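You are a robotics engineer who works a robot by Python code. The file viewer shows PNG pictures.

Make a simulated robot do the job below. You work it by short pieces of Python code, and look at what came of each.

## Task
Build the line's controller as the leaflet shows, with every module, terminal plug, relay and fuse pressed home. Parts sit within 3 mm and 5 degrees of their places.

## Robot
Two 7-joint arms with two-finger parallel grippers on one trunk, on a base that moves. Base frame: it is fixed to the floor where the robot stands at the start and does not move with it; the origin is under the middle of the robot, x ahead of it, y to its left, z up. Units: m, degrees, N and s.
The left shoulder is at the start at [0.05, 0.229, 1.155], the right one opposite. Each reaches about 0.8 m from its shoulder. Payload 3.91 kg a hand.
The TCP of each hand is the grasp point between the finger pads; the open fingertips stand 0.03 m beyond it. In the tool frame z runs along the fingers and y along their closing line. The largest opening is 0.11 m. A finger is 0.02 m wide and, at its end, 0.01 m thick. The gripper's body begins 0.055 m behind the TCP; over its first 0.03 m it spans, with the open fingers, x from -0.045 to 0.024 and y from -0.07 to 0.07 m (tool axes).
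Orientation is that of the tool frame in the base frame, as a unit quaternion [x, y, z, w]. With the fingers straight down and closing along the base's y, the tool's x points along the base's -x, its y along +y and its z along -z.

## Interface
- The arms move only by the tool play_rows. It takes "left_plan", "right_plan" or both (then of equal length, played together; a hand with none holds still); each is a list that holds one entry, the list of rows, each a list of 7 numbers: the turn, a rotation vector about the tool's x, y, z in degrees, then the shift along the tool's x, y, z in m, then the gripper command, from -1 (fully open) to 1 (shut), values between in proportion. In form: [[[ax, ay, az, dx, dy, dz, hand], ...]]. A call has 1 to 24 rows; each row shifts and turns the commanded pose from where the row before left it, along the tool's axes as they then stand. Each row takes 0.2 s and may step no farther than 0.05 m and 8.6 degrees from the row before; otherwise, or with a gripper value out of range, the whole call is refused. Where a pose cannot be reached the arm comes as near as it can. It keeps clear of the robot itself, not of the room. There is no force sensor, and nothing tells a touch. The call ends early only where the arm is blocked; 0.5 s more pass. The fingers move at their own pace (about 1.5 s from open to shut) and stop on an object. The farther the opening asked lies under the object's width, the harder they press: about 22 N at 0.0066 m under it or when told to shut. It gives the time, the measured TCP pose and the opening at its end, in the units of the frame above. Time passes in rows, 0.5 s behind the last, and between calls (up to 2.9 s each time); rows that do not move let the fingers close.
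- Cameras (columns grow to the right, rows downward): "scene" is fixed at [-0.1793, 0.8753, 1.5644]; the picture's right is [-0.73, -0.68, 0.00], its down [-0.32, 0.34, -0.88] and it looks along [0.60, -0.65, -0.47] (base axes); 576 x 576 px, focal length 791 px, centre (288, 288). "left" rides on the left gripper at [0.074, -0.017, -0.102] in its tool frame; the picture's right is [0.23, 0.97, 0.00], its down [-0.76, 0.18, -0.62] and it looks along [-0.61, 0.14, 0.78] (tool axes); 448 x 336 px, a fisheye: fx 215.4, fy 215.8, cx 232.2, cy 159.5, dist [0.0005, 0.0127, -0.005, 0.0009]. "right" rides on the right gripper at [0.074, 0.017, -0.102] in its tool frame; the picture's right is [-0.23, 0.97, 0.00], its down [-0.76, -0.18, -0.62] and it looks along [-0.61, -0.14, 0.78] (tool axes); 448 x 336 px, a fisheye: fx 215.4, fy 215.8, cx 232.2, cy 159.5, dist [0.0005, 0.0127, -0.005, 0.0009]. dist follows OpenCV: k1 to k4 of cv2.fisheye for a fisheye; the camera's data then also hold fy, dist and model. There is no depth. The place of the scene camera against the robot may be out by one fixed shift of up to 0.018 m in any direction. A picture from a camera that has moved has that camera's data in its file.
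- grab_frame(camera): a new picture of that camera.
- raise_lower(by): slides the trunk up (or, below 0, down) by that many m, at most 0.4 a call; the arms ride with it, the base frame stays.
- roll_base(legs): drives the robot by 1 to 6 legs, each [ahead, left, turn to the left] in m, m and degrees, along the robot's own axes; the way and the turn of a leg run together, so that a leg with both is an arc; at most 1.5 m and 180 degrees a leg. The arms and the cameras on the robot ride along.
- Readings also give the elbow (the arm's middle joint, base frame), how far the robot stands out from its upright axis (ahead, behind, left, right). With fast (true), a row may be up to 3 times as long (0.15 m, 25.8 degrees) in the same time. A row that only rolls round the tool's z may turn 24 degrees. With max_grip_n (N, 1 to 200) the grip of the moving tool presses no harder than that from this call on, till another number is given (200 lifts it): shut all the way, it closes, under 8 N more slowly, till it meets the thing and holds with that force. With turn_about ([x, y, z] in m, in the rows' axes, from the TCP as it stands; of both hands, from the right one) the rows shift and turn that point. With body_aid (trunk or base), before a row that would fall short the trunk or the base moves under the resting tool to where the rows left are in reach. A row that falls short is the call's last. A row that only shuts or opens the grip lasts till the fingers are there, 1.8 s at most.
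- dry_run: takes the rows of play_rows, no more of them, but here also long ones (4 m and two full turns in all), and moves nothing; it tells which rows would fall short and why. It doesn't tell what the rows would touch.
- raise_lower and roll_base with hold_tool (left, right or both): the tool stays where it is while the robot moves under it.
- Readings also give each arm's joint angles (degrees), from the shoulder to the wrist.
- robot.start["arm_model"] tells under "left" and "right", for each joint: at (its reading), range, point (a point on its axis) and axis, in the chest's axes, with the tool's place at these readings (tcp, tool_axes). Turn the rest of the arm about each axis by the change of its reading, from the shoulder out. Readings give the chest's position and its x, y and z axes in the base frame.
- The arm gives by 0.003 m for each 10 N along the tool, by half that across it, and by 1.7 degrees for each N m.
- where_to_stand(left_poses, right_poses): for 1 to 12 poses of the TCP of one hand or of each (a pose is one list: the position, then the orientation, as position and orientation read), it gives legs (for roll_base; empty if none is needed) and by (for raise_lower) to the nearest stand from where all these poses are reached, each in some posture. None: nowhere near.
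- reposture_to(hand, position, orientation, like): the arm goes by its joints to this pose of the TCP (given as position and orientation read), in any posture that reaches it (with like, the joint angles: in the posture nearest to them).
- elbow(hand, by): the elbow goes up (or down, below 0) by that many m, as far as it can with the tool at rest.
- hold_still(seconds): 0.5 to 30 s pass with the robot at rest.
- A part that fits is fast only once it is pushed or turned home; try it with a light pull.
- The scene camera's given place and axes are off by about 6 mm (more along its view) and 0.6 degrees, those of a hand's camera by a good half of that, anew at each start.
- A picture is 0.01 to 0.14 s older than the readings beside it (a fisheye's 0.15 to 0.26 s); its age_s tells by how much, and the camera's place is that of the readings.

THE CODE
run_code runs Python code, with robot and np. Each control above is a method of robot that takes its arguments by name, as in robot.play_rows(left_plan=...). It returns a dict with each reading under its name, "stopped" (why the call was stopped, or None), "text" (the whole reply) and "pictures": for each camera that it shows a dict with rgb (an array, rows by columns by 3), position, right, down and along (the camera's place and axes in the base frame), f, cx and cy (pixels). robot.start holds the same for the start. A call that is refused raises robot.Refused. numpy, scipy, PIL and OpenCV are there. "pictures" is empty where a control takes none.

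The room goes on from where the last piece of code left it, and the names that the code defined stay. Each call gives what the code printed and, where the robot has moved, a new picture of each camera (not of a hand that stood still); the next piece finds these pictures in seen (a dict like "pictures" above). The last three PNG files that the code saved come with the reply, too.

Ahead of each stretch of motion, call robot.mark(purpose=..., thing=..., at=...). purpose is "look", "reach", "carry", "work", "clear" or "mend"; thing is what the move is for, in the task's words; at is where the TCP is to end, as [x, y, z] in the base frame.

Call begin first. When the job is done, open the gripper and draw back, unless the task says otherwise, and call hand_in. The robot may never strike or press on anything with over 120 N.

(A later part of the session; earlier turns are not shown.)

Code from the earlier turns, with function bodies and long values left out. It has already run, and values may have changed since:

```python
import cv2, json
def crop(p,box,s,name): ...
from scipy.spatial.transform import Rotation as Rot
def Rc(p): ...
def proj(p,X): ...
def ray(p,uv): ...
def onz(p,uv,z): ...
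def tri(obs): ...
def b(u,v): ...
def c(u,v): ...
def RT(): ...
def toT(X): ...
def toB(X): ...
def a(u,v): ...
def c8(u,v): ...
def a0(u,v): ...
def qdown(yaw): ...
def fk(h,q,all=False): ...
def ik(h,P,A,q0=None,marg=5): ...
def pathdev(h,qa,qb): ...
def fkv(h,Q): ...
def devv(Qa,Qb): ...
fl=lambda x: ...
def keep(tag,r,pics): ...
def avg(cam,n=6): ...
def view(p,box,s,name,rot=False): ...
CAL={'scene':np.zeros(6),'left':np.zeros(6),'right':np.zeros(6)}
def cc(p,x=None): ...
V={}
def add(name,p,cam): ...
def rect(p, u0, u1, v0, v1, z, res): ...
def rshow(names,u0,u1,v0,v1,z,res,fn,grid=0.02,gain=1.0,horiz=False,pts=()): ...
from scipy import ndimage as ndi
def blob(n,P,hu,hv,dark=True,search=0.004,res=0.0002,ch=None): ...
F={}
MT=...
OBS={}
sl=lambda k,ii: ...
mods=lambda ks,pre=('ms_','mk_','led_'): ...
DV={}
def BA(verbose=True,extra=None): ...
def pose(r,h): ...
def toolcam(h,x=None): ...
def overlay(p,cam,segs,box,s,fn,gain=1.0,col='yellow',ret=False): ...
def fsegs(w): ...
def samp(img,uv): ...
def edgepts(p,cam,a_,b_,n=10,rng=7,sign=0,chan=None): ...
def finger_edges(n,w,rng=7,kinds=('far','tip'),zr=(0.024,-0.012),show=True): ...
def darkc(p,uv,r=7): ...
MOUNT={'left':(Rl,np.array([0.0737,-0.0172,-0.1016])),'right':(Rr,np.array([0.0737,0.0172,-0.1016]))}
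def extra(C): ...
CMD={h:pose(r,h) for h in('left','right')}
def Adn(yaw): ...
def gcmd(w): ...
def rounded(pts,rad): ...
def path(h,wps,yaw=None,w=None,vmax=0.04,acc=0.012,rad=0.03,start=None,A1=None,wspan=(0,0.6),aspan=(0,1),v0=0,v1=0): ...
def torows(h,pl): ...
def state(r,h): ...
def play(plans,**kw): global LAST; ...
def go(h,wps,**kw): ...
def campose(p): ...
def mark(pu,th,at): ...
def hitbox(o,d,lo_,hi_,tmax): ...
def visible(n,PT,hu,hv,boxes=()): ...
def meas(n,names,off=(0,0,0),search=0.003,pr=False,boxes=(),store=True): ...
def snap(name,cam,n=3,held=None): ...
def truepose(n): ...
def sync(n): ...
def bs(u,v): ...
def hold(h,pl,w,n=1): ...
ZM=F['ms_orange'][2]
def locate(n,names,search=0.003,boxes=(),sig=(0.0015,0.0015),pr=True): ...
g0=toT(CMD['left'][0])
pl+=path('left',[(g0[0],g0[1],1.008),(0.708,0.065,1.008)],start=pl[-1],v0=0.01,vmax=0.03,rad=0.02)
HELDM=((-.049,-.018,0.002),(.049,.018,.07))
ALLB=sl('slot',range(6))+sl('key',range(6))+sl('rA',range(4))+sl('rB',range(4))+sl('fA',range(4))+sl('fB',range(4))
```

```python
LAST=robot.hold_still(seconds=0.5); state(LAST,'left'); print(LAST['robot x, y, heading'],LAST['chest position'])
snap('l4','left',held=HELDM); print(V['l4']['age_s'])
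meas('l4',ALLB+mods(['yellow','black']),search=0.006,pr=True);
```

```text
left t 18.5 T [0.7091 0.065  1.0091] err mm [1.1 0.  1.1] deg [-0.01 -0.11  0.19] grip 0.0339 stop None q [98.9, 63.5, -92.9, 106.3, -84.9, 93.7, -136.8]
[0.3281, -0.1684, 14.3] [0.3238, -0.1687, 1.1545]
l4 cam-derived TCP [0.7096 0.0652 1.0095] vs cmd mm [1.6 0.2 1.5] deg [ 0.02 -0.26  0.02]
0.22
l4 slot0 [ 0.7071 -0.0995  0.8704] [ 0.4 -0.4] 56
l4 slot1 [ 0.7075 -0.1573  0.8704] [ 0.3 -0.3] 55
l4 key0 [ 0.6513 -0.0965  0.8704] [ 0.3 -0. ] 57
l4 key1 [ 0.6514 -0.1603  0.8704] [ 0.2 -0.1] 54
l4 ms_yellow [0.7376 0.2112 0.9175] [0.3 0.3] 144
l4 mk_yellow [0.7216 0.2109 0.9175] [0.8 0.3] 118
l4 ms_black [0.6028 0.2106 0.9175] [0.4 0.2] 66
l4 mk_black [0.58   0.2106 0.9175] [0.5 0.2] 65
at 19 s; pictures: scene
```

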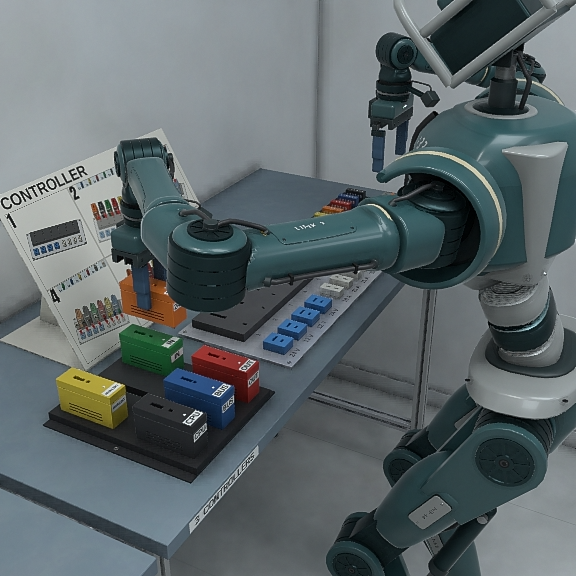

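```python
def fuse(n):
    p=V[n]; P,A=campose(p); P2,A2=p['read']; Pm=(P+P2)/2; Am=Rot.from_matrix(np.array([A,A2])).mean([2,1]).as_matrix()
    R,t=MOUNT[p['cam']]; p['raw']=(P,A); p['position']=Pm+Am@t; p['right'],p['down'],p['along']=(Am@R).T
_snap=snap
def snap(name,cam,n=3,held=None):
    _snap(name,cam,n,held)
    if cam!='scene': fuse(name)
fuse('l3'); fuse('l4'); DV.pop('l3',None)
for k in [k for k in OBS if k[0]=='l3' and 'orange' in k[1]]: OBS.pop(k)
SIG={'l2':(0.002,0.004),'l1':(0.002,0.001),'r1':(0.002,0.001)}
import scipy.sparse as sp
def BA(verbose=True,extra=extra,views=None):
    fs=sorted({f for n,f in OBS}); vs=sorted({n for n,f in OBS if V[n]['cam']!='scene'}); cams=['scene','left','right']; fi={f:i for i,f in enumerate(fs)}
    byv={}
    for (n,f),uv in OBS.items(): byv.setdefault(n,[]).append((fi[f],uv))
    byv={n:(np.array([i for i,_ in ob]),np.array([u for _,u in ob])) for n,ob in byv.items()}
    x=np.r_[np.concatenate([CAL[c_] for c_ in cams]),np.concatenate([DV.get(n,np.zeros(6)) for n in vs]),np.concatenate([F[f] for f in fs])]
    F0=np.array([F[f] for f in fs]); o=18+6*len(vs); N=len(x)
    def un(x): return {c_:x[6*i:6*i+6] for i,c_ in enumerate(cams)},{n:x[18+6*i:24+6*i] for i,n in enumerate(vs)},x[o:].reshape(-1,3)
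    groups=[[i for i,f in enumerate(fs) if f.startswith(g)] for g in GROUPS]
    for it in range(6):
        C,D,X=un(x); J=[];R=[]; dd={}
        for n,(ii,uv) in byv.items():
            p=V[n]; y=C[p['cam']]+D.get(n,0); q=cc(p,y); XB=toB(X[ii]); u0=proj(q,XB); e=u0-uv; dd[n]=e; j=np.zeros((len(ii),2,N))
            for k in range(6):
                dy=np.zeros(6); dy[k]=1e-6; g=(proj(cc(p,y+dy),XB)-u0)/1e-6; j[:,:,6*cams.index(p['cam'])+k]=g
                if n in D: j[:,:,18+6*vs.index(n)+k]=g
            for k in range(3):
                g=(proj(q,XB+RT()[:,k]*1e-6)-u0)/1e-6; j[np.arange(len(ii)),:,o+3*ii+k]=g
            w=1/0.2/np.sqrt(1+(np.linalg.norm(e,axis=1)/0.4)**2); J.append((j*w[:,None,None]).reshape(-1,N)); R.append((e*w[:,None]).ravel())
        sg=np.r_[[.01]*3,[.012]*3,([.006]*3+[.003]*3)*2,np.concatenate([np.repeat(SIG.get(n,(.0015,.0005)),3) for n in vs]),[.05]*(3*len(fs))]
        J.append(np.diag(1/sg)); R.append((x-np.r_[np.zeros(o),F0.ravel()])/sg)
        for g in groups:
            if len(g)>1:
                j=np.zeros((len(g),N)); j[:,o+3*np.array(g)+2]=(np.eye(len(g))-1/len(g))/0.0001; J.append(j); R.append(j@x)
        e0=extra(C); j=np.zeros((len(e0),N))
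        for k in range(6,18):
            x2=x.copy(); x2[k]+=1e-6; j[:,k]=(extra(un(x2)[0])-e0)/1e-6
        J.append(j); R.append(e0); J=np.vstack(J); R=np.concatenate(R)
        x=x-np.linalg.solve(J.T@J,J.T@R)
    C,D,X=un(x); CAL.update(C); DV.update(D)
    for f,P in zip(fs,X): F[f]=P.copy()
    if verbose:
        for c_ in cams: print(c_,np.round(np.degrees(C[c_][:3]),2),np.round(C[c_][3:]*1000,1))
        for n,e in dd.items():
            if views is None or n in views: print(n,len(e),'rms',np.round(np.sqrt((e**2).mean()),2),'max',np.round(np.abs(e).max(),2),fs[byv[n][0][np.abs(e).max(1).argmax()]], (np.round(np.degrees(D[n][:3]),2),np.round(D[n][3:]*1000,1)) if n in D else '')
GROUPS=[('slot','key'),('rA','rB'),('fA','fB'),('ms_','mk_','led_')]
BA()
for f in sorted(F):
    if f[:2] in('sl','ms','ke'): print(f,F[f])
_cc=cc
def vcam(n): return cc(V[n],CAL[V[n]['cam']]+DV.get(n,0))
def rect(p,u0,u1,v0,v1,z,res,cam=None):
    us=np.arange(u1,u0,-res); vs=np.arange(v1,v0,-res); U,W=np.meshgrid(us,vs,indexing='ij')
    uv=proj(cam or cc(p),toB(np.c_[U.ravel(),W.ravel(),np.full(U.size,z)])).astype(np.float32)
    return cv2.remap(p['rgb'],uv[:,0].reshape(U.shape),uv[:,1].reshape(U.shape),cv2.INTER_CUBIC),us,vs
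def edgeT(n,P,axis,half,rng=0.004,res=0.0001):
    """position of the strongest edge across `axis` (0:u,1:v) near T-point P, averaged +-half along the edge"""
    hu,hv=(rng,half) if axis==0 else (half,rng)
    im,us,vs=rect(V[n],P[0]-hu,P[0]+hu,P[1]-hv,P[1]+hv,P[2],res,vcam(n)); pr=im.astype(float).mean(1-axis)
    g=np.linalg.norm(ndi.gaussian_filter1d(pr,4,axis=0,order=1),axis=1); k=g.argmax(); w=np.clip(g-0.6*g[k],0,None)*(np.abs(np.arange(len(g))-k)<15)
    return float(w@(us,vs)[axis]/w.sum())
ZB=F['slot0'][2]; ZM=F['ms_yellow'][2]
for n in('l4','l1'):
  for i in (0,1):
    s=F['slot%d'%i]; print(n,'bp far/near',edgeT(n,s+[.032,0,0],0,.01,.003)-s[0],edgeT(n,s+[-.072,0,0],0,.01,.003)-s[0],'slot ends',edgeT(n,s+[.016,0,0],0,.002)-s[0],edgeT(n,s-[.016,0,0],0,.002)-s[0],'w',edgeT(n,s+[0,.0035,0],1,.01,.003)-edgeT(n,s-[0,.0035,0],1,.01,.003))
print('pocket',edgeT('l4',(0.7575,0.144,ZM-.052),0,.002),edgeT('l4',(0.676,0.144,ZM-.052),0,.002),edgeT('l4',(0.68,0.147,ZM-.052),1,.003),edgeT('l4',(0.68,0.133,ZM-.052),1,.003))
for n,k in(('l2','orange'),('l4','yellow')):
    s=F['ms_'+k]; print(k,'ends',edgeT(n,s+[.029,0,0],0,.008)-s[0],edgeT(n,s+[-.067,0,0],0,.008,.003)-s[0])
```

```text
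scene [-0.17  0.25  0.11] [4.8 5.2 7.8]
left [-0.41  0.02  0.12] [-2.1 -3.   0.2]
right [-0.08  0.3  -0.31] [-1.8  0.3  0.8]
l1 30 rms 0.09 max 0.25 slot2 (array([-0.02, -0.07, -0.06]), array([-0.8, -0. ,  0.5]))
l0 17 rms 0.15 max 0.61 led_green (array([ 0.02, -0.02, -0.01]), array([ 0. , -0.3, -0.2]))
r1 21 rms 0.05 max 0.18 key2 (array([ 0.01, -0.06,  0.07]), array([0.5, 0.2, 0.7]))
sc 35 rms 0.11 max 0.31 led_green 
l2 7 rms 0.02 max 0.04 ms_orange (array([ 0.  , -0.  ,  0.01]), array([ 0.5,  0.8, -1.7]))
l3 4 rms 0.06 max 0.11 ms_green (array([-0.01, -0.02, -0.02]), array([-0.1,  0.1, -0. ]))
l4 8 rms 0.05 max 0.13 mk_yellow (array([-0.01,  0.02,  0.01]), array([ 0.1,  0.1, -0.1]))
key0 [ 0.6512 -0.0964  0.8703]
key1 [ 0.6515 -0.1601  0.8703]
key2 [ 0.6603 -0.2123  0.8703]
key3 [ 0.6611 -0.2762  0.8703]
key4 [ 0.6704 -0.3282  0.8703]
key5 [ 0.6703 -0.3923  0.8703]
ms_black [0.6022 0.2106 0.9177]
ms_blue [0.601  0.143  0.9184]
ms_green [0.7378 0.0712 0.9177]
ms_orange [0.7373 0.1411 0.9177]
ms_red [0.603  0.0705 0.9177]
ms_yellow [0.7371 0.2114 0.9177]
slot0 [ 0.707  -0.0992  0.8703]
slot1 [ 0.7075 -0.157   0.8703]
slot2 [ 0.7077 -0.215   0.8703]
slot3 [ 0.7075 -0.2731  0.8703]
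slot4 [ 0.7081 -0.3312  0.8703]
slot5 [ 0.7078 -0.3891  0.8703]
l4 bp far/near 0.03264179214402663 -0.07348295112221304 slot ends 0.016829227573447736 -0.016140726752272405 w 0.006233652652467364
l4 bp far/near 0.03239845028634014 -0.07168690268859346 slot ends 0.016678478629058913 -0.01607776384919335 w 0.006185261175658291
l1 bp far/near 0.032091143659856436 -0.07337181255559122 slot ends 0.015993466862634698 -0.01592277618606408 w 0.0070565027542702635
l1 bp far/near 0.03199392390582578 -0.0737015835258017 slot ends 0.016000867760197934 -0.016712062354976243 w 0.006434733502501733
pocket 0.7576271826072276 0.6763593942022872 0.14705879606797426 0.13277645301524937
orange ends 0.028598138190666256 -0.06776670758489856
yellow ends 0.028747996152512556 -0.06776731708203976
at 19 s; pictures: none, as the robot has not moved
```

```python
for n in('l4','l3'):
    vt=edgeT(n,(0.72,0.1944,ZM),1,.01,.002); vb=edgeT(n,(0.70,0.1944,ZM-.053),1,.01,.003); o=toT(vcam(n)['position'])
    print(n,vt,vb,'height',ZM-(o[2]-(o[2]-(ZM-.053))*(vt-o[1])/(vb-o[1])))
def handview(n):
    p=dict(V[n]); R,t=MOUNT[p['cam']]; A=Adn(0); p['position']=A@t; p['right'],p['down'],p['along']=(A@R).T; V['H']=p; DV.pop('H',None)
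def inhand_mod(n,zt,du=0.0):
    """module centre offset (u,v) and yaw in the hand, top plane zt below the TCP"""
    handview(n); z=-zt
    ms=blob('H',(du+0.0196,0,z),.0095,.003,True,.005)[1]; led=blob('H',(du-0.0244,0,z),.002,.002,False,.005)[1]
    c0=(ms[0]-0.0196+led[0]+0.0244)/2
    en=edgeT('H',(c0-0.0482,0,z),0,.008,.002)
    us=np.array([-0.042,-0.03,-0.018]); vl=[edgeT('H',(c0+u,0.017,z),1,.005,.002) for u in us]; vr=[edgeT('H',(c0+u,-0.017,z),1,.005,.002) for u in us]
    yaw=np.degrees(np.arctan2(ms[1]-led[1],ms[0]-led[0]))
    print('in hand: ms',ms,'led',led,'d',round(ms[0]-led[0],4),'near end',round(en-c0,4),'mid',np.round((np.array(vl)+vr)/2*1000,2),'width',np.round((np.array(vl)-vr)*1000,2),'yaw',round(yaw,2))
    return np.array([c0,(ms[1]+led[1])/2,z]),yaw
print([F['ms_'+k][0]-F['led_'+k][0] for k in('orange','green','red','black')])
inhand_mod('l3',0.0015); off,yw=inhand_mod('l4',0.0015); print(off)
SL=np.array([F['slot%d'%i] for i in range(6)]); co=np.polyfit(SL[:,1],SL[:,0],1); YP=-np.degrees(co[0]); print('plate yaw',YP,np.polyval(co,SL[:,1])-SL[:,0])
```

```text
l4 0.19422141963495748 0.1941363144363318 height 0.05313944222950895
l3 0.19420980184090053 0.1943526461344374 height 0.05269824081274155
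[np.float64(0.04410661604130128), np.float64(0.044002625194420775), np.float64(0.04419692666246067), np.float64(0.04434315122586796)]
in hand: ms [ 0.0201 -0.0001 -0.0015] led [-0.0235  0.0001 -0.0015] d 0.0436 near end -0.0478 mid [0.07 0.05 0.14] width [34.15 34.15 33.98] yaw -0.35
in hand: ms [ 0.0199 -0.0001 -0.0015] led [-0.0235  0.     -0.0015] d 0.0434 near end -0.0476 mid [-0.36 -0.3   0.02] width [34.87 34.72 34.03] yaw -0.19
[ 0.0006 -0.     -0.0015]
plate yaw 0.16998544349361117 [ 0.0002 -0.0001 -0.0002  0.0002 -0.0003  0.0002]
at 19 s; pictures: none, as the robot has not moved
```

```python
sync('l4')
def rest(pl,n=2): return pl+[pl[-1]]*n
def slotc(i):
    SL=np.array([F['slot%d'%j] for j in range(6)]); co=np.polyfit(SL[:,1],SL[:,0],1); v=np.polyval(np.polyfit(range(6),SL[:,1],1),i)
    return np.array([np.polyval(co,v)-0.0207,v,SL[:,2].mean()+0.053])   # centre of a seated module's top
T0=slotc(0)+[-0.001,0,0.002]; print(T0)
mark('carry','orange 24 V module',T0)
pl=path('left',[(T0[0],T0[1],1.008),T0+[0,0,0.018]],yaw=YP,rad=0.05,vmax=0.035,acc=0.009,aspan=(0,.6))
play({'left':rest(pl)})
snap('l5','left',held=HELDM)
meas('l5',ALLB,pr=True); locate('l5',ALLB); inhand_mod('l5',0.002);
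snap('sc5','scene'); view(V['sc5'],(150,230,330,380),6,'b.png')
```

```text
sync left [0.7094 0.0653 1.0095] shift mm [1.4 0.3 1.5] deg [ 0.03 -0.21  0.08]
[ 0.6855 -0.0991  0.9253]
left t 21.0 T [ 0.6851 -0.0983  0.9426] err mm [-0.4  0.8 -0.7] deg [0.03 0.23 0.11] grip 0.0339 stop None q [90.4, 41.5, -95.3, 112.0, -91.3, 85.3, -109.2]
l5 cam-derived TCP [ 0.6853 -0.0986  0.9421] vs cmd mm [-0.2  0.4 -1.2] deg [0.01 0.23 0.1 ]
l5 slot1 [ 0.708  -0.1571  0.8703] [ 0.6 -0.1] 44
l5 slot2 [ 0.7068 -0.215   0.8703] [-0.9 -0. ] 49
l5 slot3 [ 0.7074 -0.2725  0.8703] [-0.1  0.6] 46
l5 slot4 [ 0.708  -0.3301  0.8703] [-0.1  1.1] 43
l5 key1 [ 0.6511 -0.1603  0.8703] [-0.4 -0.2] 45
l5 key2 [ 0.6602 -0.2122  0.8703] [-0.2  0.2] 49
l5 key3 [ 0.6608 -0.2757  0.8703] [-0.4  0.5] 47
l5 located by 7 rms px 0.31 TCP [ 0.6853 -0.0981  0.9429] vs camdata [0.1 0.3 0.6] vs read [0.2 0.1 0.3] vs cmd [-0.2  0.9 -0.4] ang vs down [-0.04  0.24  0.23]
in hand: ms [ 0.0209  0.     -0.002 ] led [-0.0231  0.0001 -0.002 ] d 0.0441 near end -0.0484 mid [-0.22 -0.3   0.06] width [34.54 34.7  34.23] yaw -0.12
at 21 s; pictures: scene, left, b.png
```

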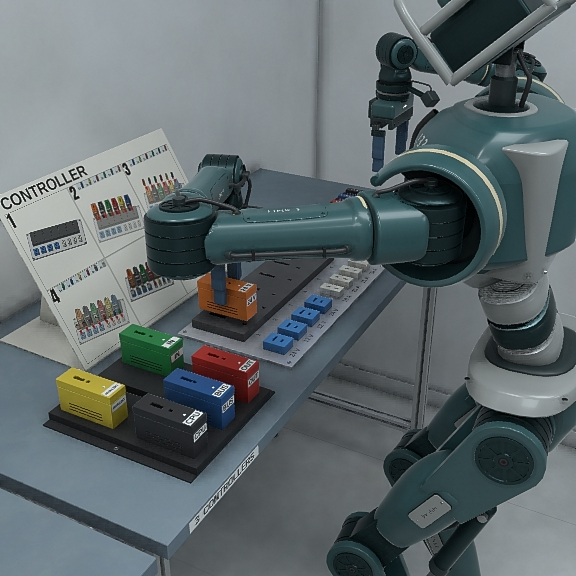

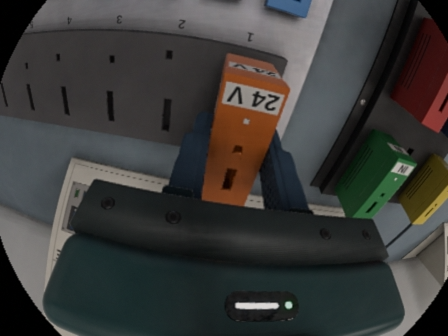

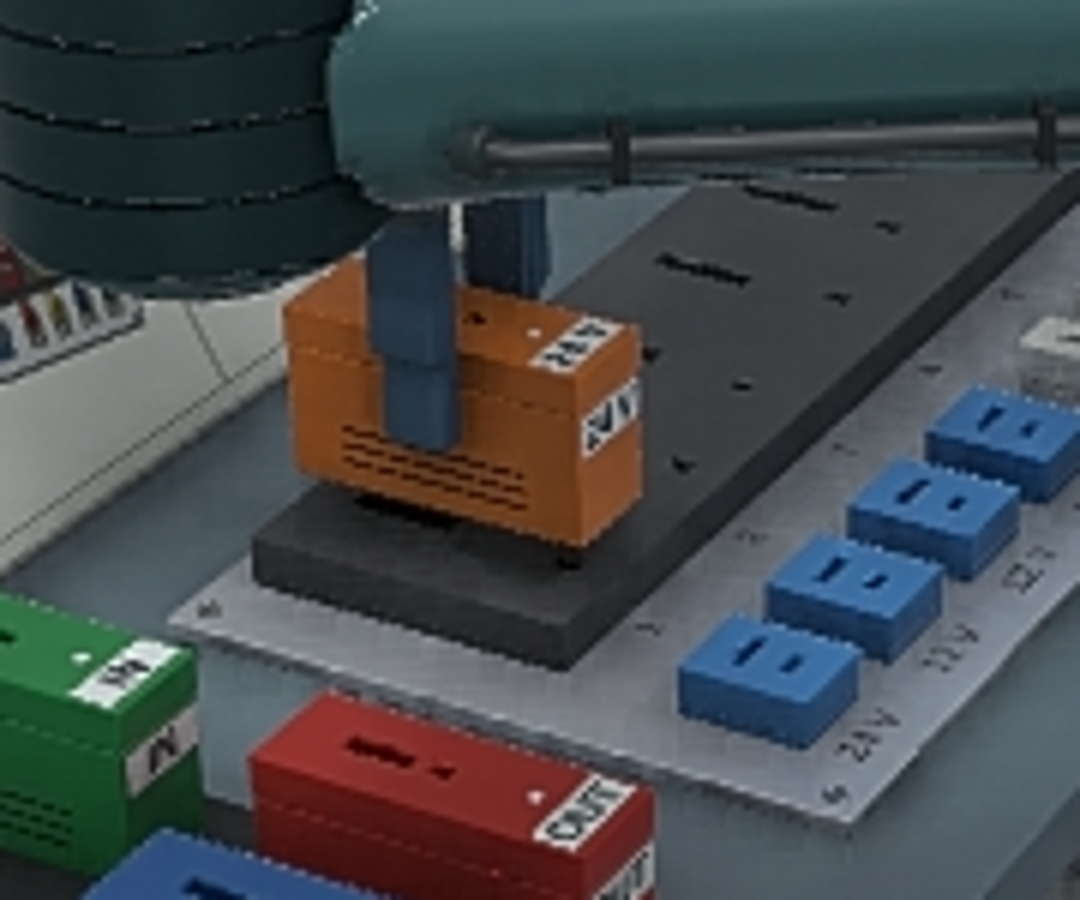

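```python
BA(views=['l5']); sync('l5')
T0=slotc(0)+[-0.0013,0,0.002]; print(T0)
mark('carry','orange 24 V module',T0)
pl=path('left',[T0+[0,0,0.013],T0],yaw=YP,rad=0.003,vmax=0.004,acc=0.003,aspan=(0,.35))
play({'left':rest(pl)})
snap('l6','left',held=HELDM); locate('l6',ALLB); inhand_mod('l6',0.002);
snap('sc6','scene'); view(V['sc6'],(170,250,290,370),8,'b.png')
```

```text
scene [-0.18  0.25  0.11] [4.9 5.2 7.6]
left [-0.39 -0.01  0.13] [-2.  -3.   0.2]
right [-0.07  0.31 -0.31] [-1.9  0.3  0.8]
l5 7 rms 0.22 max 0.72 slot1 (array([-0.  , -0.04, -0.01]), array([ 0.1,  0.2, -0.1]))
sync left [ 0.6853 -0.0984  0.9426] shift mm [-0.2  0.6 -0.8] deg [-0.02  0.22  0.08]
[ 0.6852 -0.0992  0.9251]
left t 22.7 T [ 0.6856 -0.0998  0.9297] err mm [ 0.4 -0.6  4.6] deg [ 0.3  -0.38  0.11] grip 0.0339 stop None q [89.2, 41.1, -96.1, 111.9, -93.5, 84.3, -108.7]
l6 cam-derived TCP [ 0.6856 -0.0983  0.9309] vs cmd mm [0.4 1.  5.8] deg [ 0.38 -0.62  0.2 ]
l6 located by 6 rms px 0.16 TCP [ 0.685  -0.0997  0.9307] vs camdata [-0.5 -0.7  0.4] vs read [-0.5  0.1  1. ] vs cmd [-0.1 -0.5  5.6] ang vs down [ 0.33 -0.51  0.29]
in hand: ms [ 0.021 -0.    -0.002] led [-0.0231  0.0001 -0.002 ] d 0.0441 near end -0.0484 mid [-0.27 -0.29  0.12] width [34.72 34.77 34.13] yaw -0.21
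at 23 s; pictures: scene, left, b.png
```

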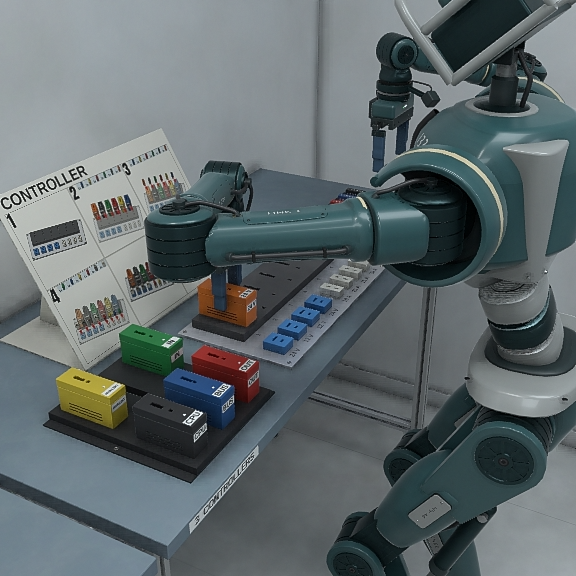

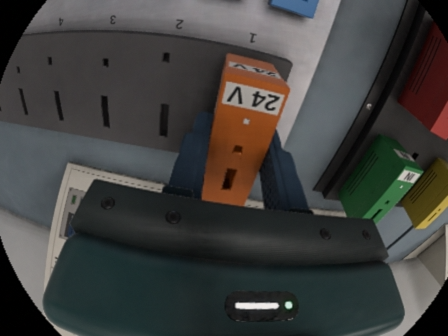

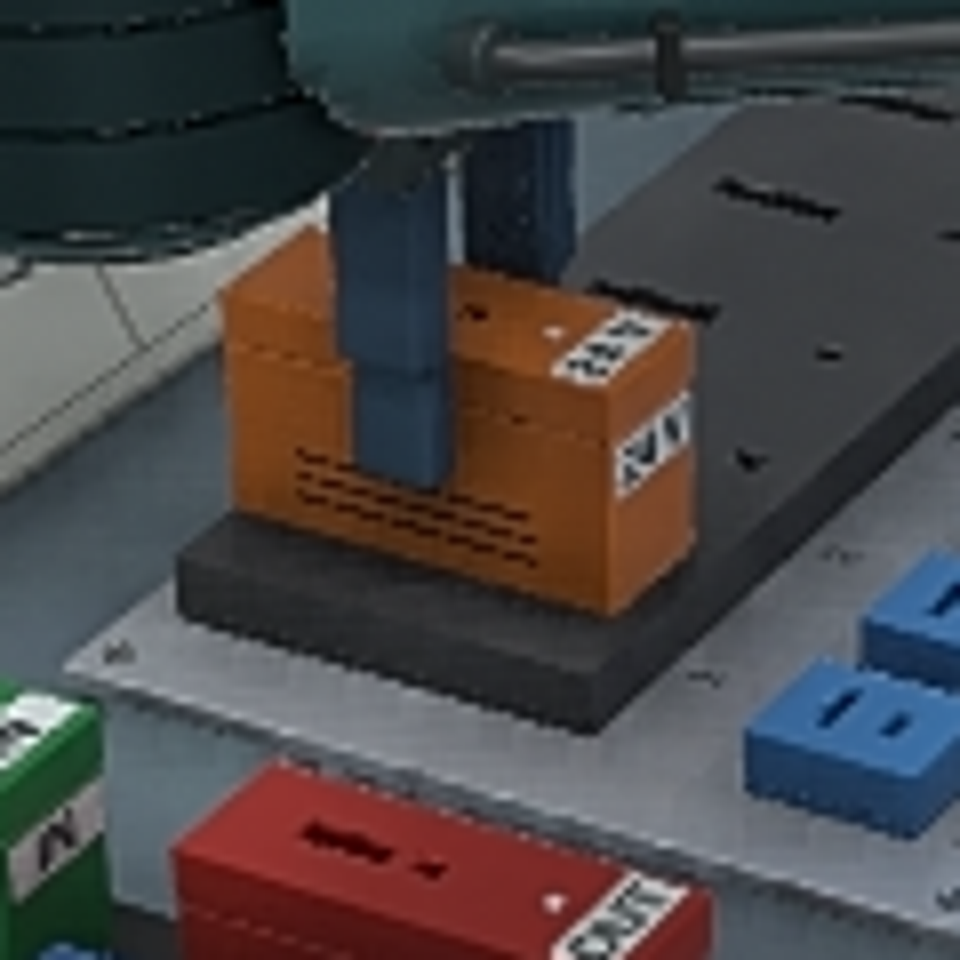

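```python
mark('work','orange 24 V module',T0)
pl=path('left',[T0+[0,0,-0.004]],vmax=0.002,acc=0.003)
play({'left':rest(pl)})
snap('l7','left',held=HELDM); locate('l7',ALLB); inhand_mod('l7',0.002);
snap('sc7','scene'); view(V['sc7'],(170,250,290,370),8,'b.png')
```

```text
left t 23.8 T [ 0.6863 -0.099   0.9272] err mm [1.1 0.3 6.1] deg [ 0.3  -0.38  0.11] grip 0.0339 stop None q [88.8, 41.1, -96.3, 111.8, -93.9, 84.0, -108.7]
l7 cam-derived TCP [ 0.6858 -0.0989  0.9268] vs cmd mm [0.6 0.3 5.7] deg [ 0.3  -0.44  0.23]
l7 located by 6 rms px 0.08 TCP [ 0.6851 -0.0994  0.9274] vs camdata [-1.  -0.4  0.4] vs read [-1.2 -0.4  0.2] vs cmd [-0.1 -0.1  6.3] ang vs down [ 0.32 -0.43  0.29]
in hand: ms [ 0.021 -0.    -0.002] led [-0.0231  0.0001 -0.002 ] d 0.0442 near end -0.0484 mid [-0.23 -0.24  0.13] width [34.67 34.67 34.14] yaw -0.18
at 24 s; pictures: scene, left, b.png
```

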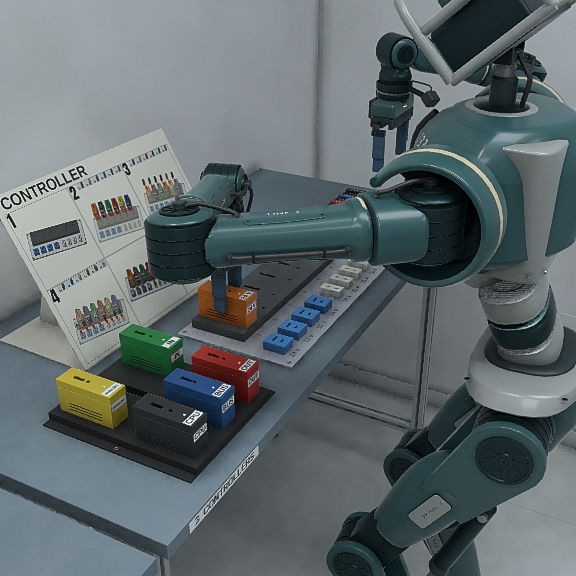

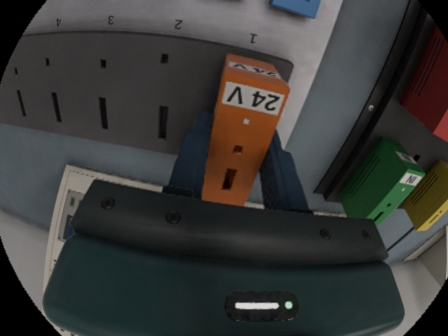

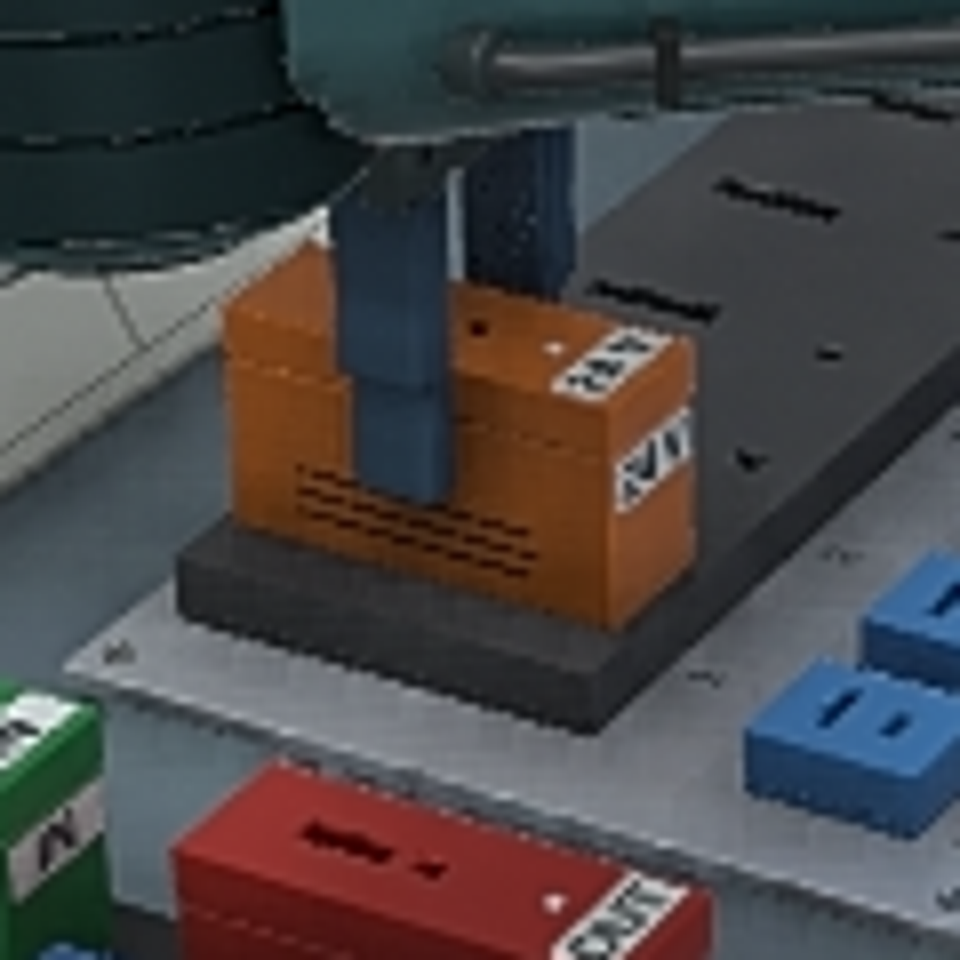

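```python
pl=path('left',[T0+[0,0,-0.009]],vmax=0.002,acc=0.003)
play({'left':rest(pl)})
snap('l8','left',held=HELDM); locate('l8',ALLB); inhand_mod('l8',0.002);
snap('sc8','scene'); view(V['sc8'],(170,250,290,370),8,'b.png')
```

```text
left t 25.1 T [ 0.6865 -0.0989  0.9268] err mm [ 1.3  0.3 10.7] deg [ 0.19 -0.37  0.11] grip 0.0339 stop None q [88.7, 41.1, -96.2, 111.6, -94.0, 83.9, -108.9]
l8 cam-derived TCP [ 0.686  -0.0989  0.9264] vs cmd mm [ 0.8  0.4 10.3] deg [ 0.22 -0.49  0.23]
l8 located by 6 rms px 0.13 TCP [ 0.6853 -0.0993  0.9269] vs camdata [-1.  -0.4  0.3] vs read [-1.2 -0.4  0.1] vs cmd [ 0.1 -0.1 10.8] ang vs down [ 0.21 -0.46  0.28]
in hand: ms [ 0.0209 -0.     -0.002 ] led [-0.023   0.0002 -0.002 ] d 0.0439 near end -0.0483 mid [-0.15 -0.26  0.14] width [34.68 34.82 34.19] yaw -0.28
at 25 s; pictures: scene, b.png
```

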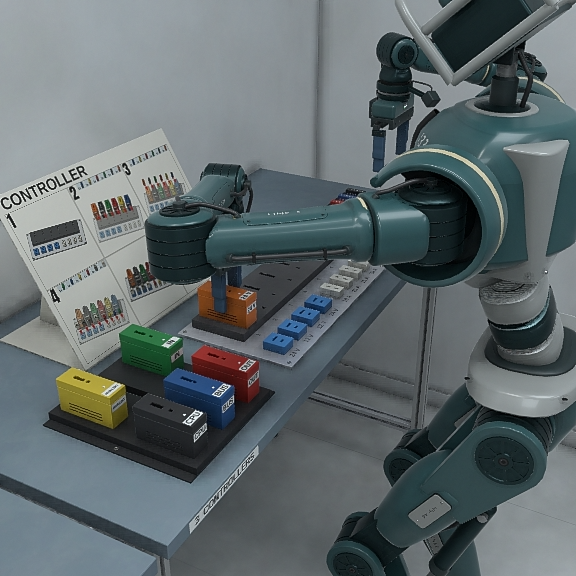

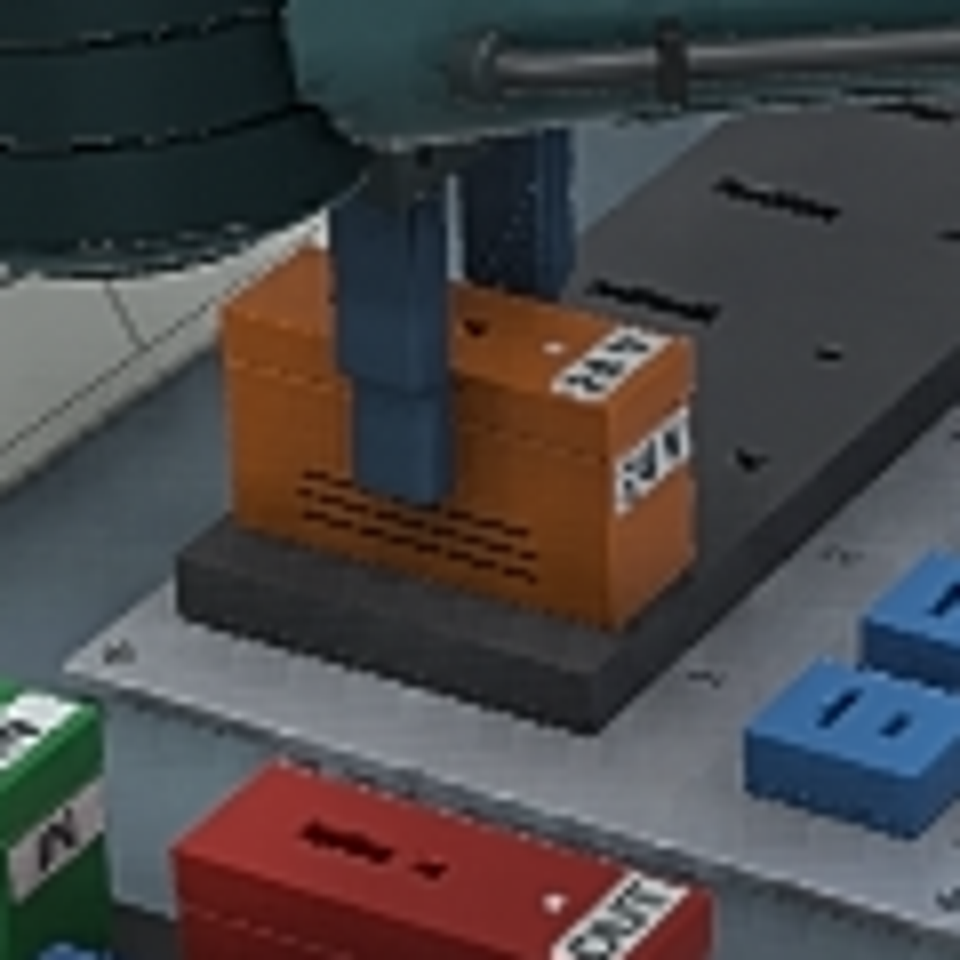

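```python
snap('sc8','scene',8)
def edgeZ(n,u,v,z,half=0.012,rng=0.003,chroma=False):
    """height of a horizontal edge that runs along u in the plane v"""
    zs=np.arange(z-rng,z+rng,0.0001); us=np.arange(u-half,u+half,0.0003); Z,U=np.meshgrid(zs,us,indexing='ij')
    uv=proj(vcam(n),toB(np.c_[U.ravel(),np.full(U.size,v),Z.ravel()])).reshape(*U.shape,2); g=V[n]['rgb'].astype(float)
    pr=np.stack([samp(g[...,c_],uv).mean(1) for c_ in range(3)],-1); gr=np.linalg.norm(ndi.gaussian_filter1d(pr,4,axis=0,order=1),axis=1); k=gr.argmax(); w=np.clip(gr-.6*gr[k],0,None)
    return round(float(w@zs/w.sum()),5)
vs_=-0.0993+0.017
for n in('sc6','sc7','sc8'):
    print(n,'bottom',[edgeZ(n,u,vs_,0.873,rng=.005) for u in(0.655,0.687,0.72)],'top',[edgeZ(n,u,vs_,0.926,.008,.005) for u in(0.66,0.72)])
print('yellow in tray: bottom',[edgeZ('sc',u,0.2114+.017,0.865) for u in(0.69,0.745)],'top',[edgeZ('sc',u,0.2114+.017,ZM) for u in(0.70,0.745)])
print('green in tray: bottom',[edgeZ('sc4',u,0.0712+.017,0.865) for u in(0.70,0.745)],'top',[edgeZ('sc4',u,0.0712+.017,ZM) for u in(0.70,0.745)])
print('orange in air: bottom',[edgeZ('sc4',u,0.0653+.017,0.9545) for u in(0.68,0.74)],'top',[edgeZ('sc4',u,0.0653+.017,1.0075,.008) for u in(0.74,)])
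vb=edgeT('l4',(0.69,-0.069,F['slot0'][2]),1,.02,.003); print('backplane left edge',vb,[edgeZ('sc8',u,vb,0.870) for u in(0.66,0.72)])
view(V['sc8'],(190,295,270,345),14,'b.png')
```

```text
sc6 bottom [0.87551, 0.87561, 0.87573] top [0.92833, 0.92797]
sc7 bottom [0.87187, 0.87254, 0.87245] top [0.92459, 0.92426]
sc8 bottom [0.87175, 0.87691, 0.87203] top [0.9243, 0.92372]
yellow in tray: bottom [0.86547, 0.8653] top [0.91787, 0.91774]
green in tray: bottom [0.86518, 0.86492] top [0.91736, 0.91743]
orange in air: bottom [0.95404, 0.95378] top [1.0058]
backplane left edge -0.06684985236291643 [0.87014, 0.86995]
at 25 s; pictures: b.png
```

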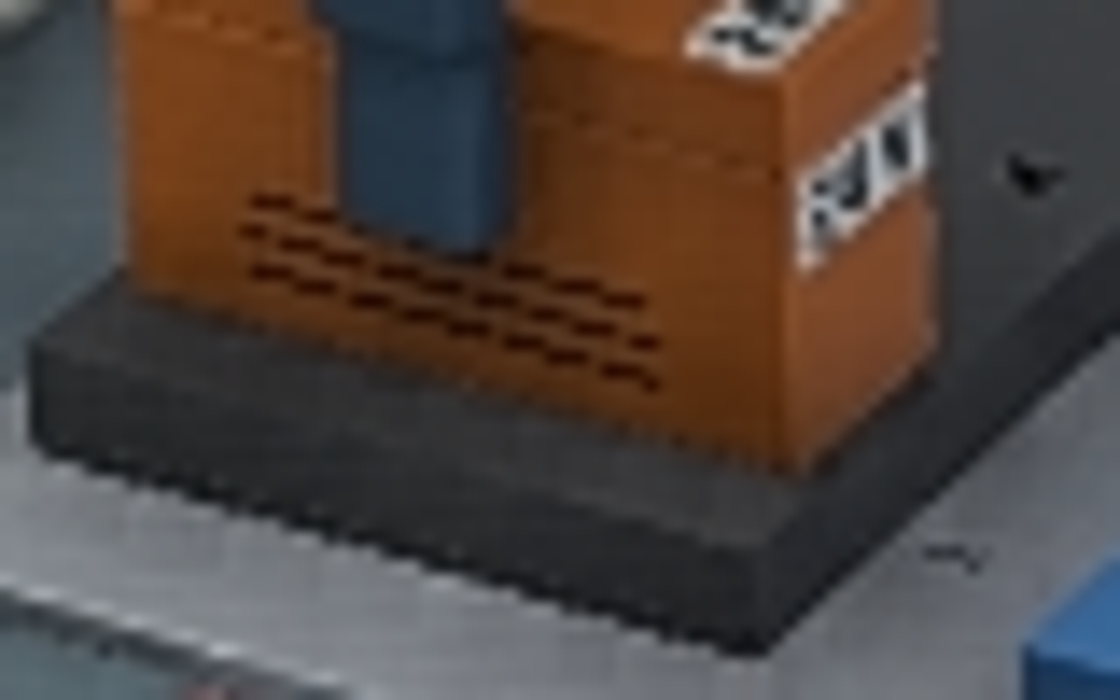

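```python
pl=path('left',[T0+[0,0,-0.0135]],vmax=0.002,acc=0.003)
play({'left':rest(pl)})
snap('l9','left',held=HELDM); locate('l9',ALLB); inhand_mod('l9',0.002);
snap('sc9','scene',6); view(V['sc9'],(170,250,290,370),8,'b.png')
print('bottom',[edgeZ('sc9',u,vs_,0.871,rng=.0035) for u in(0.655,0.72)],'top',[edgeZ('sc9',u,vs_,0.923,.008,.004) for u in(0.66,0.72)])
```

```text
left t 26.2 T [ 0.686  -0.099   0.9263] err mm [ 0.8  0.2 14.7] deg [ 0.26 -0.72  0.11] grip 0.0339 stop None q [88.5, 41.2, -96.3, 111.8, -94.5, 83.7, -108.7]
l9 cam-derived TCP [ 0.6864 -0.0989  0.9268] vs cmd mm [ 1.2  0.4 15.2] deg [ 0.23 -0.98  0.22]
l9 located by 6 rms px 0.12 TCP [ 0.6852 -0.0995  0.9261] vs camdata [-1.  -0.6 -0.5] vs read [-0.8 -0.5 -0.2] vs cmd [ 0.  -0.3 14.5] ang vs down [ 0.22 -0.87  0.3 ]
in hand: ms [ 0.0218  0.0002 -0.002 ] led [-0.0225  0.0005 -0.002 ] d 0.0443 near end -0.0487 mid [0.02 0.1  0.4 ] width [35.28 34.99 34.46] yaw -0.38
bottom [0.8715, 0.87198] top [0.92446, 0.92365]
at 26 s; pictures: scene, b.png
```

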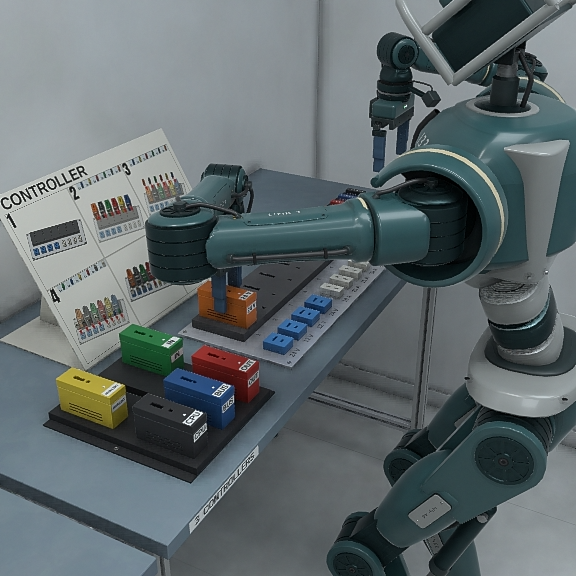

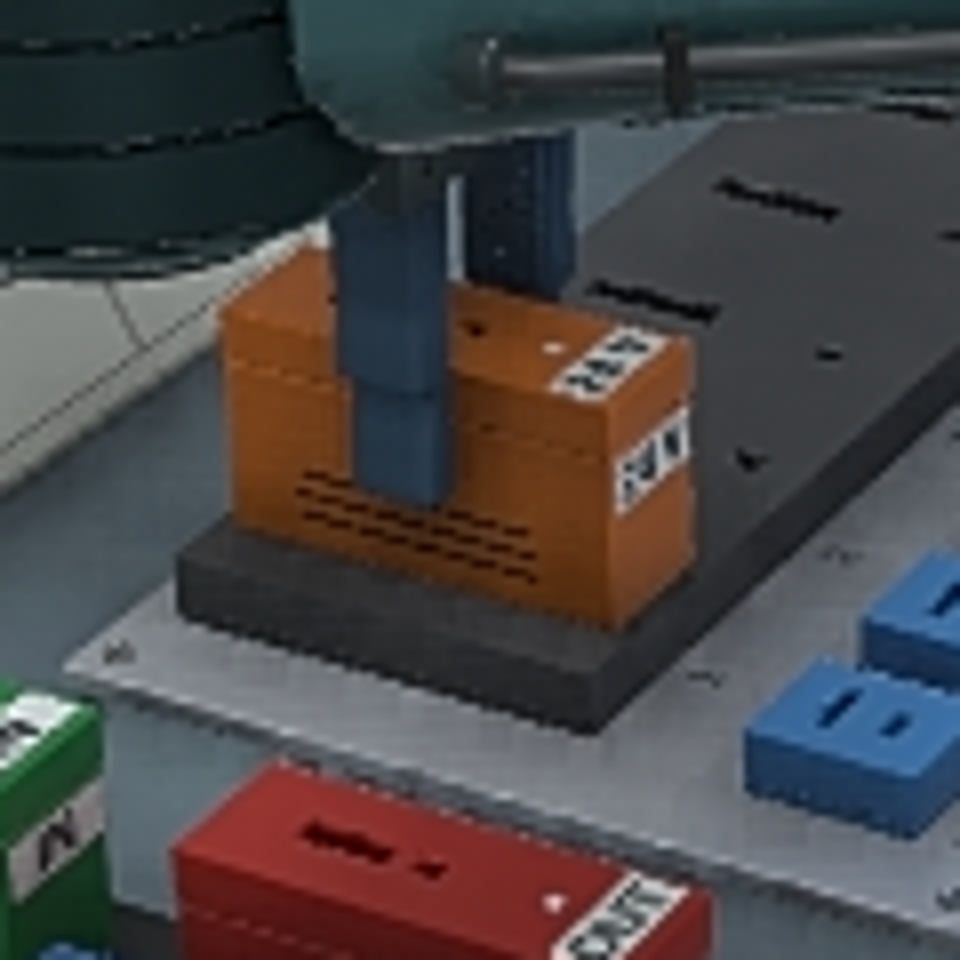

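```python
def edgeX(views,u,v,z,half=0.004,rng=0.003):
    A=[];bb=[]
    for n in views:
        ve=edgeT(n,(u,v,z),1,half,rng); o=toT(vcam(n)['position']); k=(ve-o[1])/(z-o[2]); A.append([1,-k]); bb.append(ve-k*z); print('  ',n,round(ve,5))
    return np.linalg.lstsq(np.array(A),np.array(bb),rcond=None)[0]
print('pocket right edge',edgeX(['l4','sc4'],0.685,0.1335,0.864,.005,.004))
print('pocket left edge',edgeX(['l4','sc4'],0.685,0.1475,0.864,.005,.004))
print('tray right edge',edgeX(['l4','l1'],0.70,0.0365,0.864,.01,.004))
print('backplane left edge',edgeX(['l4','sc8','l1'],0.69,-0.0668,0.8702,.02,.003))
rshow(['l4','sc4'],0.66,0.76,0.11,0.17,0.864,0.00015,'a.png',grid=0.01,gain=2.5,horiz=True)
rshow(['l9','l5'],0.615,0.66,-0.135,-0.055,0.8702,0.0001,'b.png',grid=0.005,gain=2.)
```

```text
l4 0.13327
   sc4 0.13399
pocket right edge [0.1334 0.8635]
   l4 0.1476
   sc4 0.14705
pocket left edge [0.1474 0.8644]
   l4 0.03627
   l1 0.0355
tray right edge [0.0362 0.8623]
   l4 -0.06645
   sc8 -0.0667
   l1 -0.06645
backplane left edge [-0.0664  0.8704]
at 26 s; pictures: a.png, b.png
```

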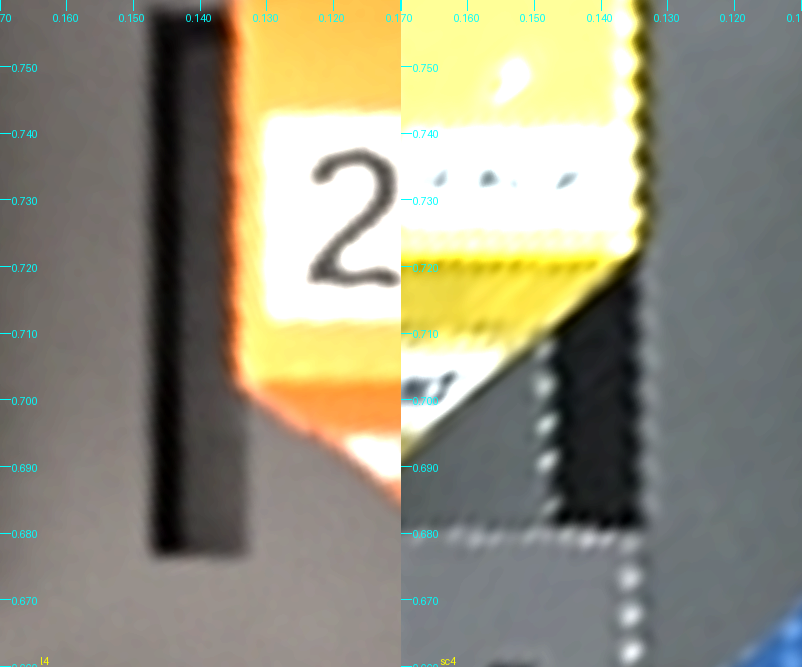

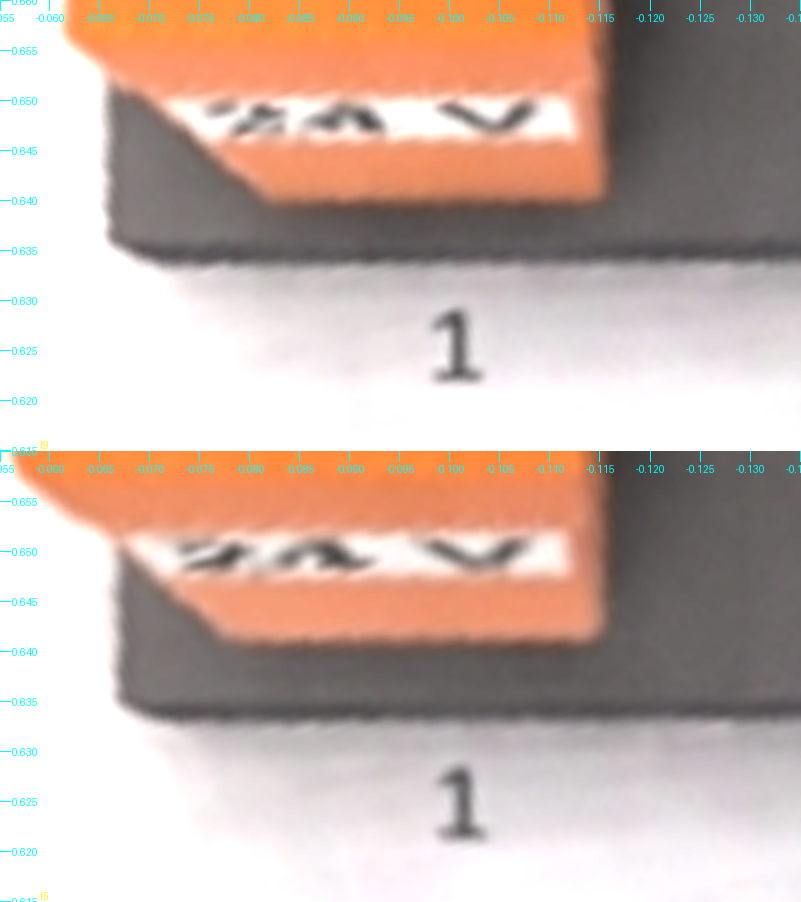

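```python
HM=0.054
def slotc(i):
    SL=np.array([F['slot%d'%j] for j in range(6)]); co=np.polyfit(SL[:,1],SL[:,0],1); v=np.polyval(np.polyfit(range(6),SL[:,1],1),i)
    return np.array([np.polyval(co,v)-0.0207,v,SL[:,2].mean()+HM])
mark('work','orange 24 V module',(T0[0],T0[1],0.9287))
pl=path('left',[(T0[0],T0[1],0.9287)],vmax=0.006,acc=0.005)
play({'left':rest(pl)})
snap('l10','left',held=HELDM); locate('l10',ALLB); inhand_mod('l10',0.0014);
snap('sc10','scene',6)
print('bottom',[edgeZ('sc10',u,vs_,0.872,rng=.0035) for u in(0.655,0.72)],'top',[edgeZ('sc10',u,vs_,0.924,.008,.004) for u in(0.66,0.72)])
```

```text
left t 27.7 T [ 0.686  -0.0989  0.9263] err mm [ 0.8  0.3 -2.4] deg [ 0.26 -0.72  0.22] grip 0.0339 stop None q [88.5, 41.2, -96.7, 112.2, -94.8, 83.2, -108.3]
l10 cam-derived TCP [ 0.6864 -0.0988  0.9269] vs cmd mm [ 1.2  0.4 -1.8] deg [ 0.22 -0.92  0.21]
l10 located by 6 rms px 0.15 TCP [ 0.6853 -0.0994  0.9263] vs camdata [-0.9 -0.5 -0.3] vs read [-0.7 -0.5  0. ] vs cmd [ 0.1 -0.1 -2.4] ang vs down [ 0.22 -0.83  0.29]
in hand: ms [ 0.0214 -0.0001 -0.0014] led [-0.0228  0.0003 -0.0014] d 0.0442 near end -0.0484 mid [-0.08 -0.19  0.19] width [34.83 34.87 34.27] yaw -0.45
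bottom [0.87174, 0.87198] top [0.92443, 0.92367]
at 28 s; pictures: scene
```

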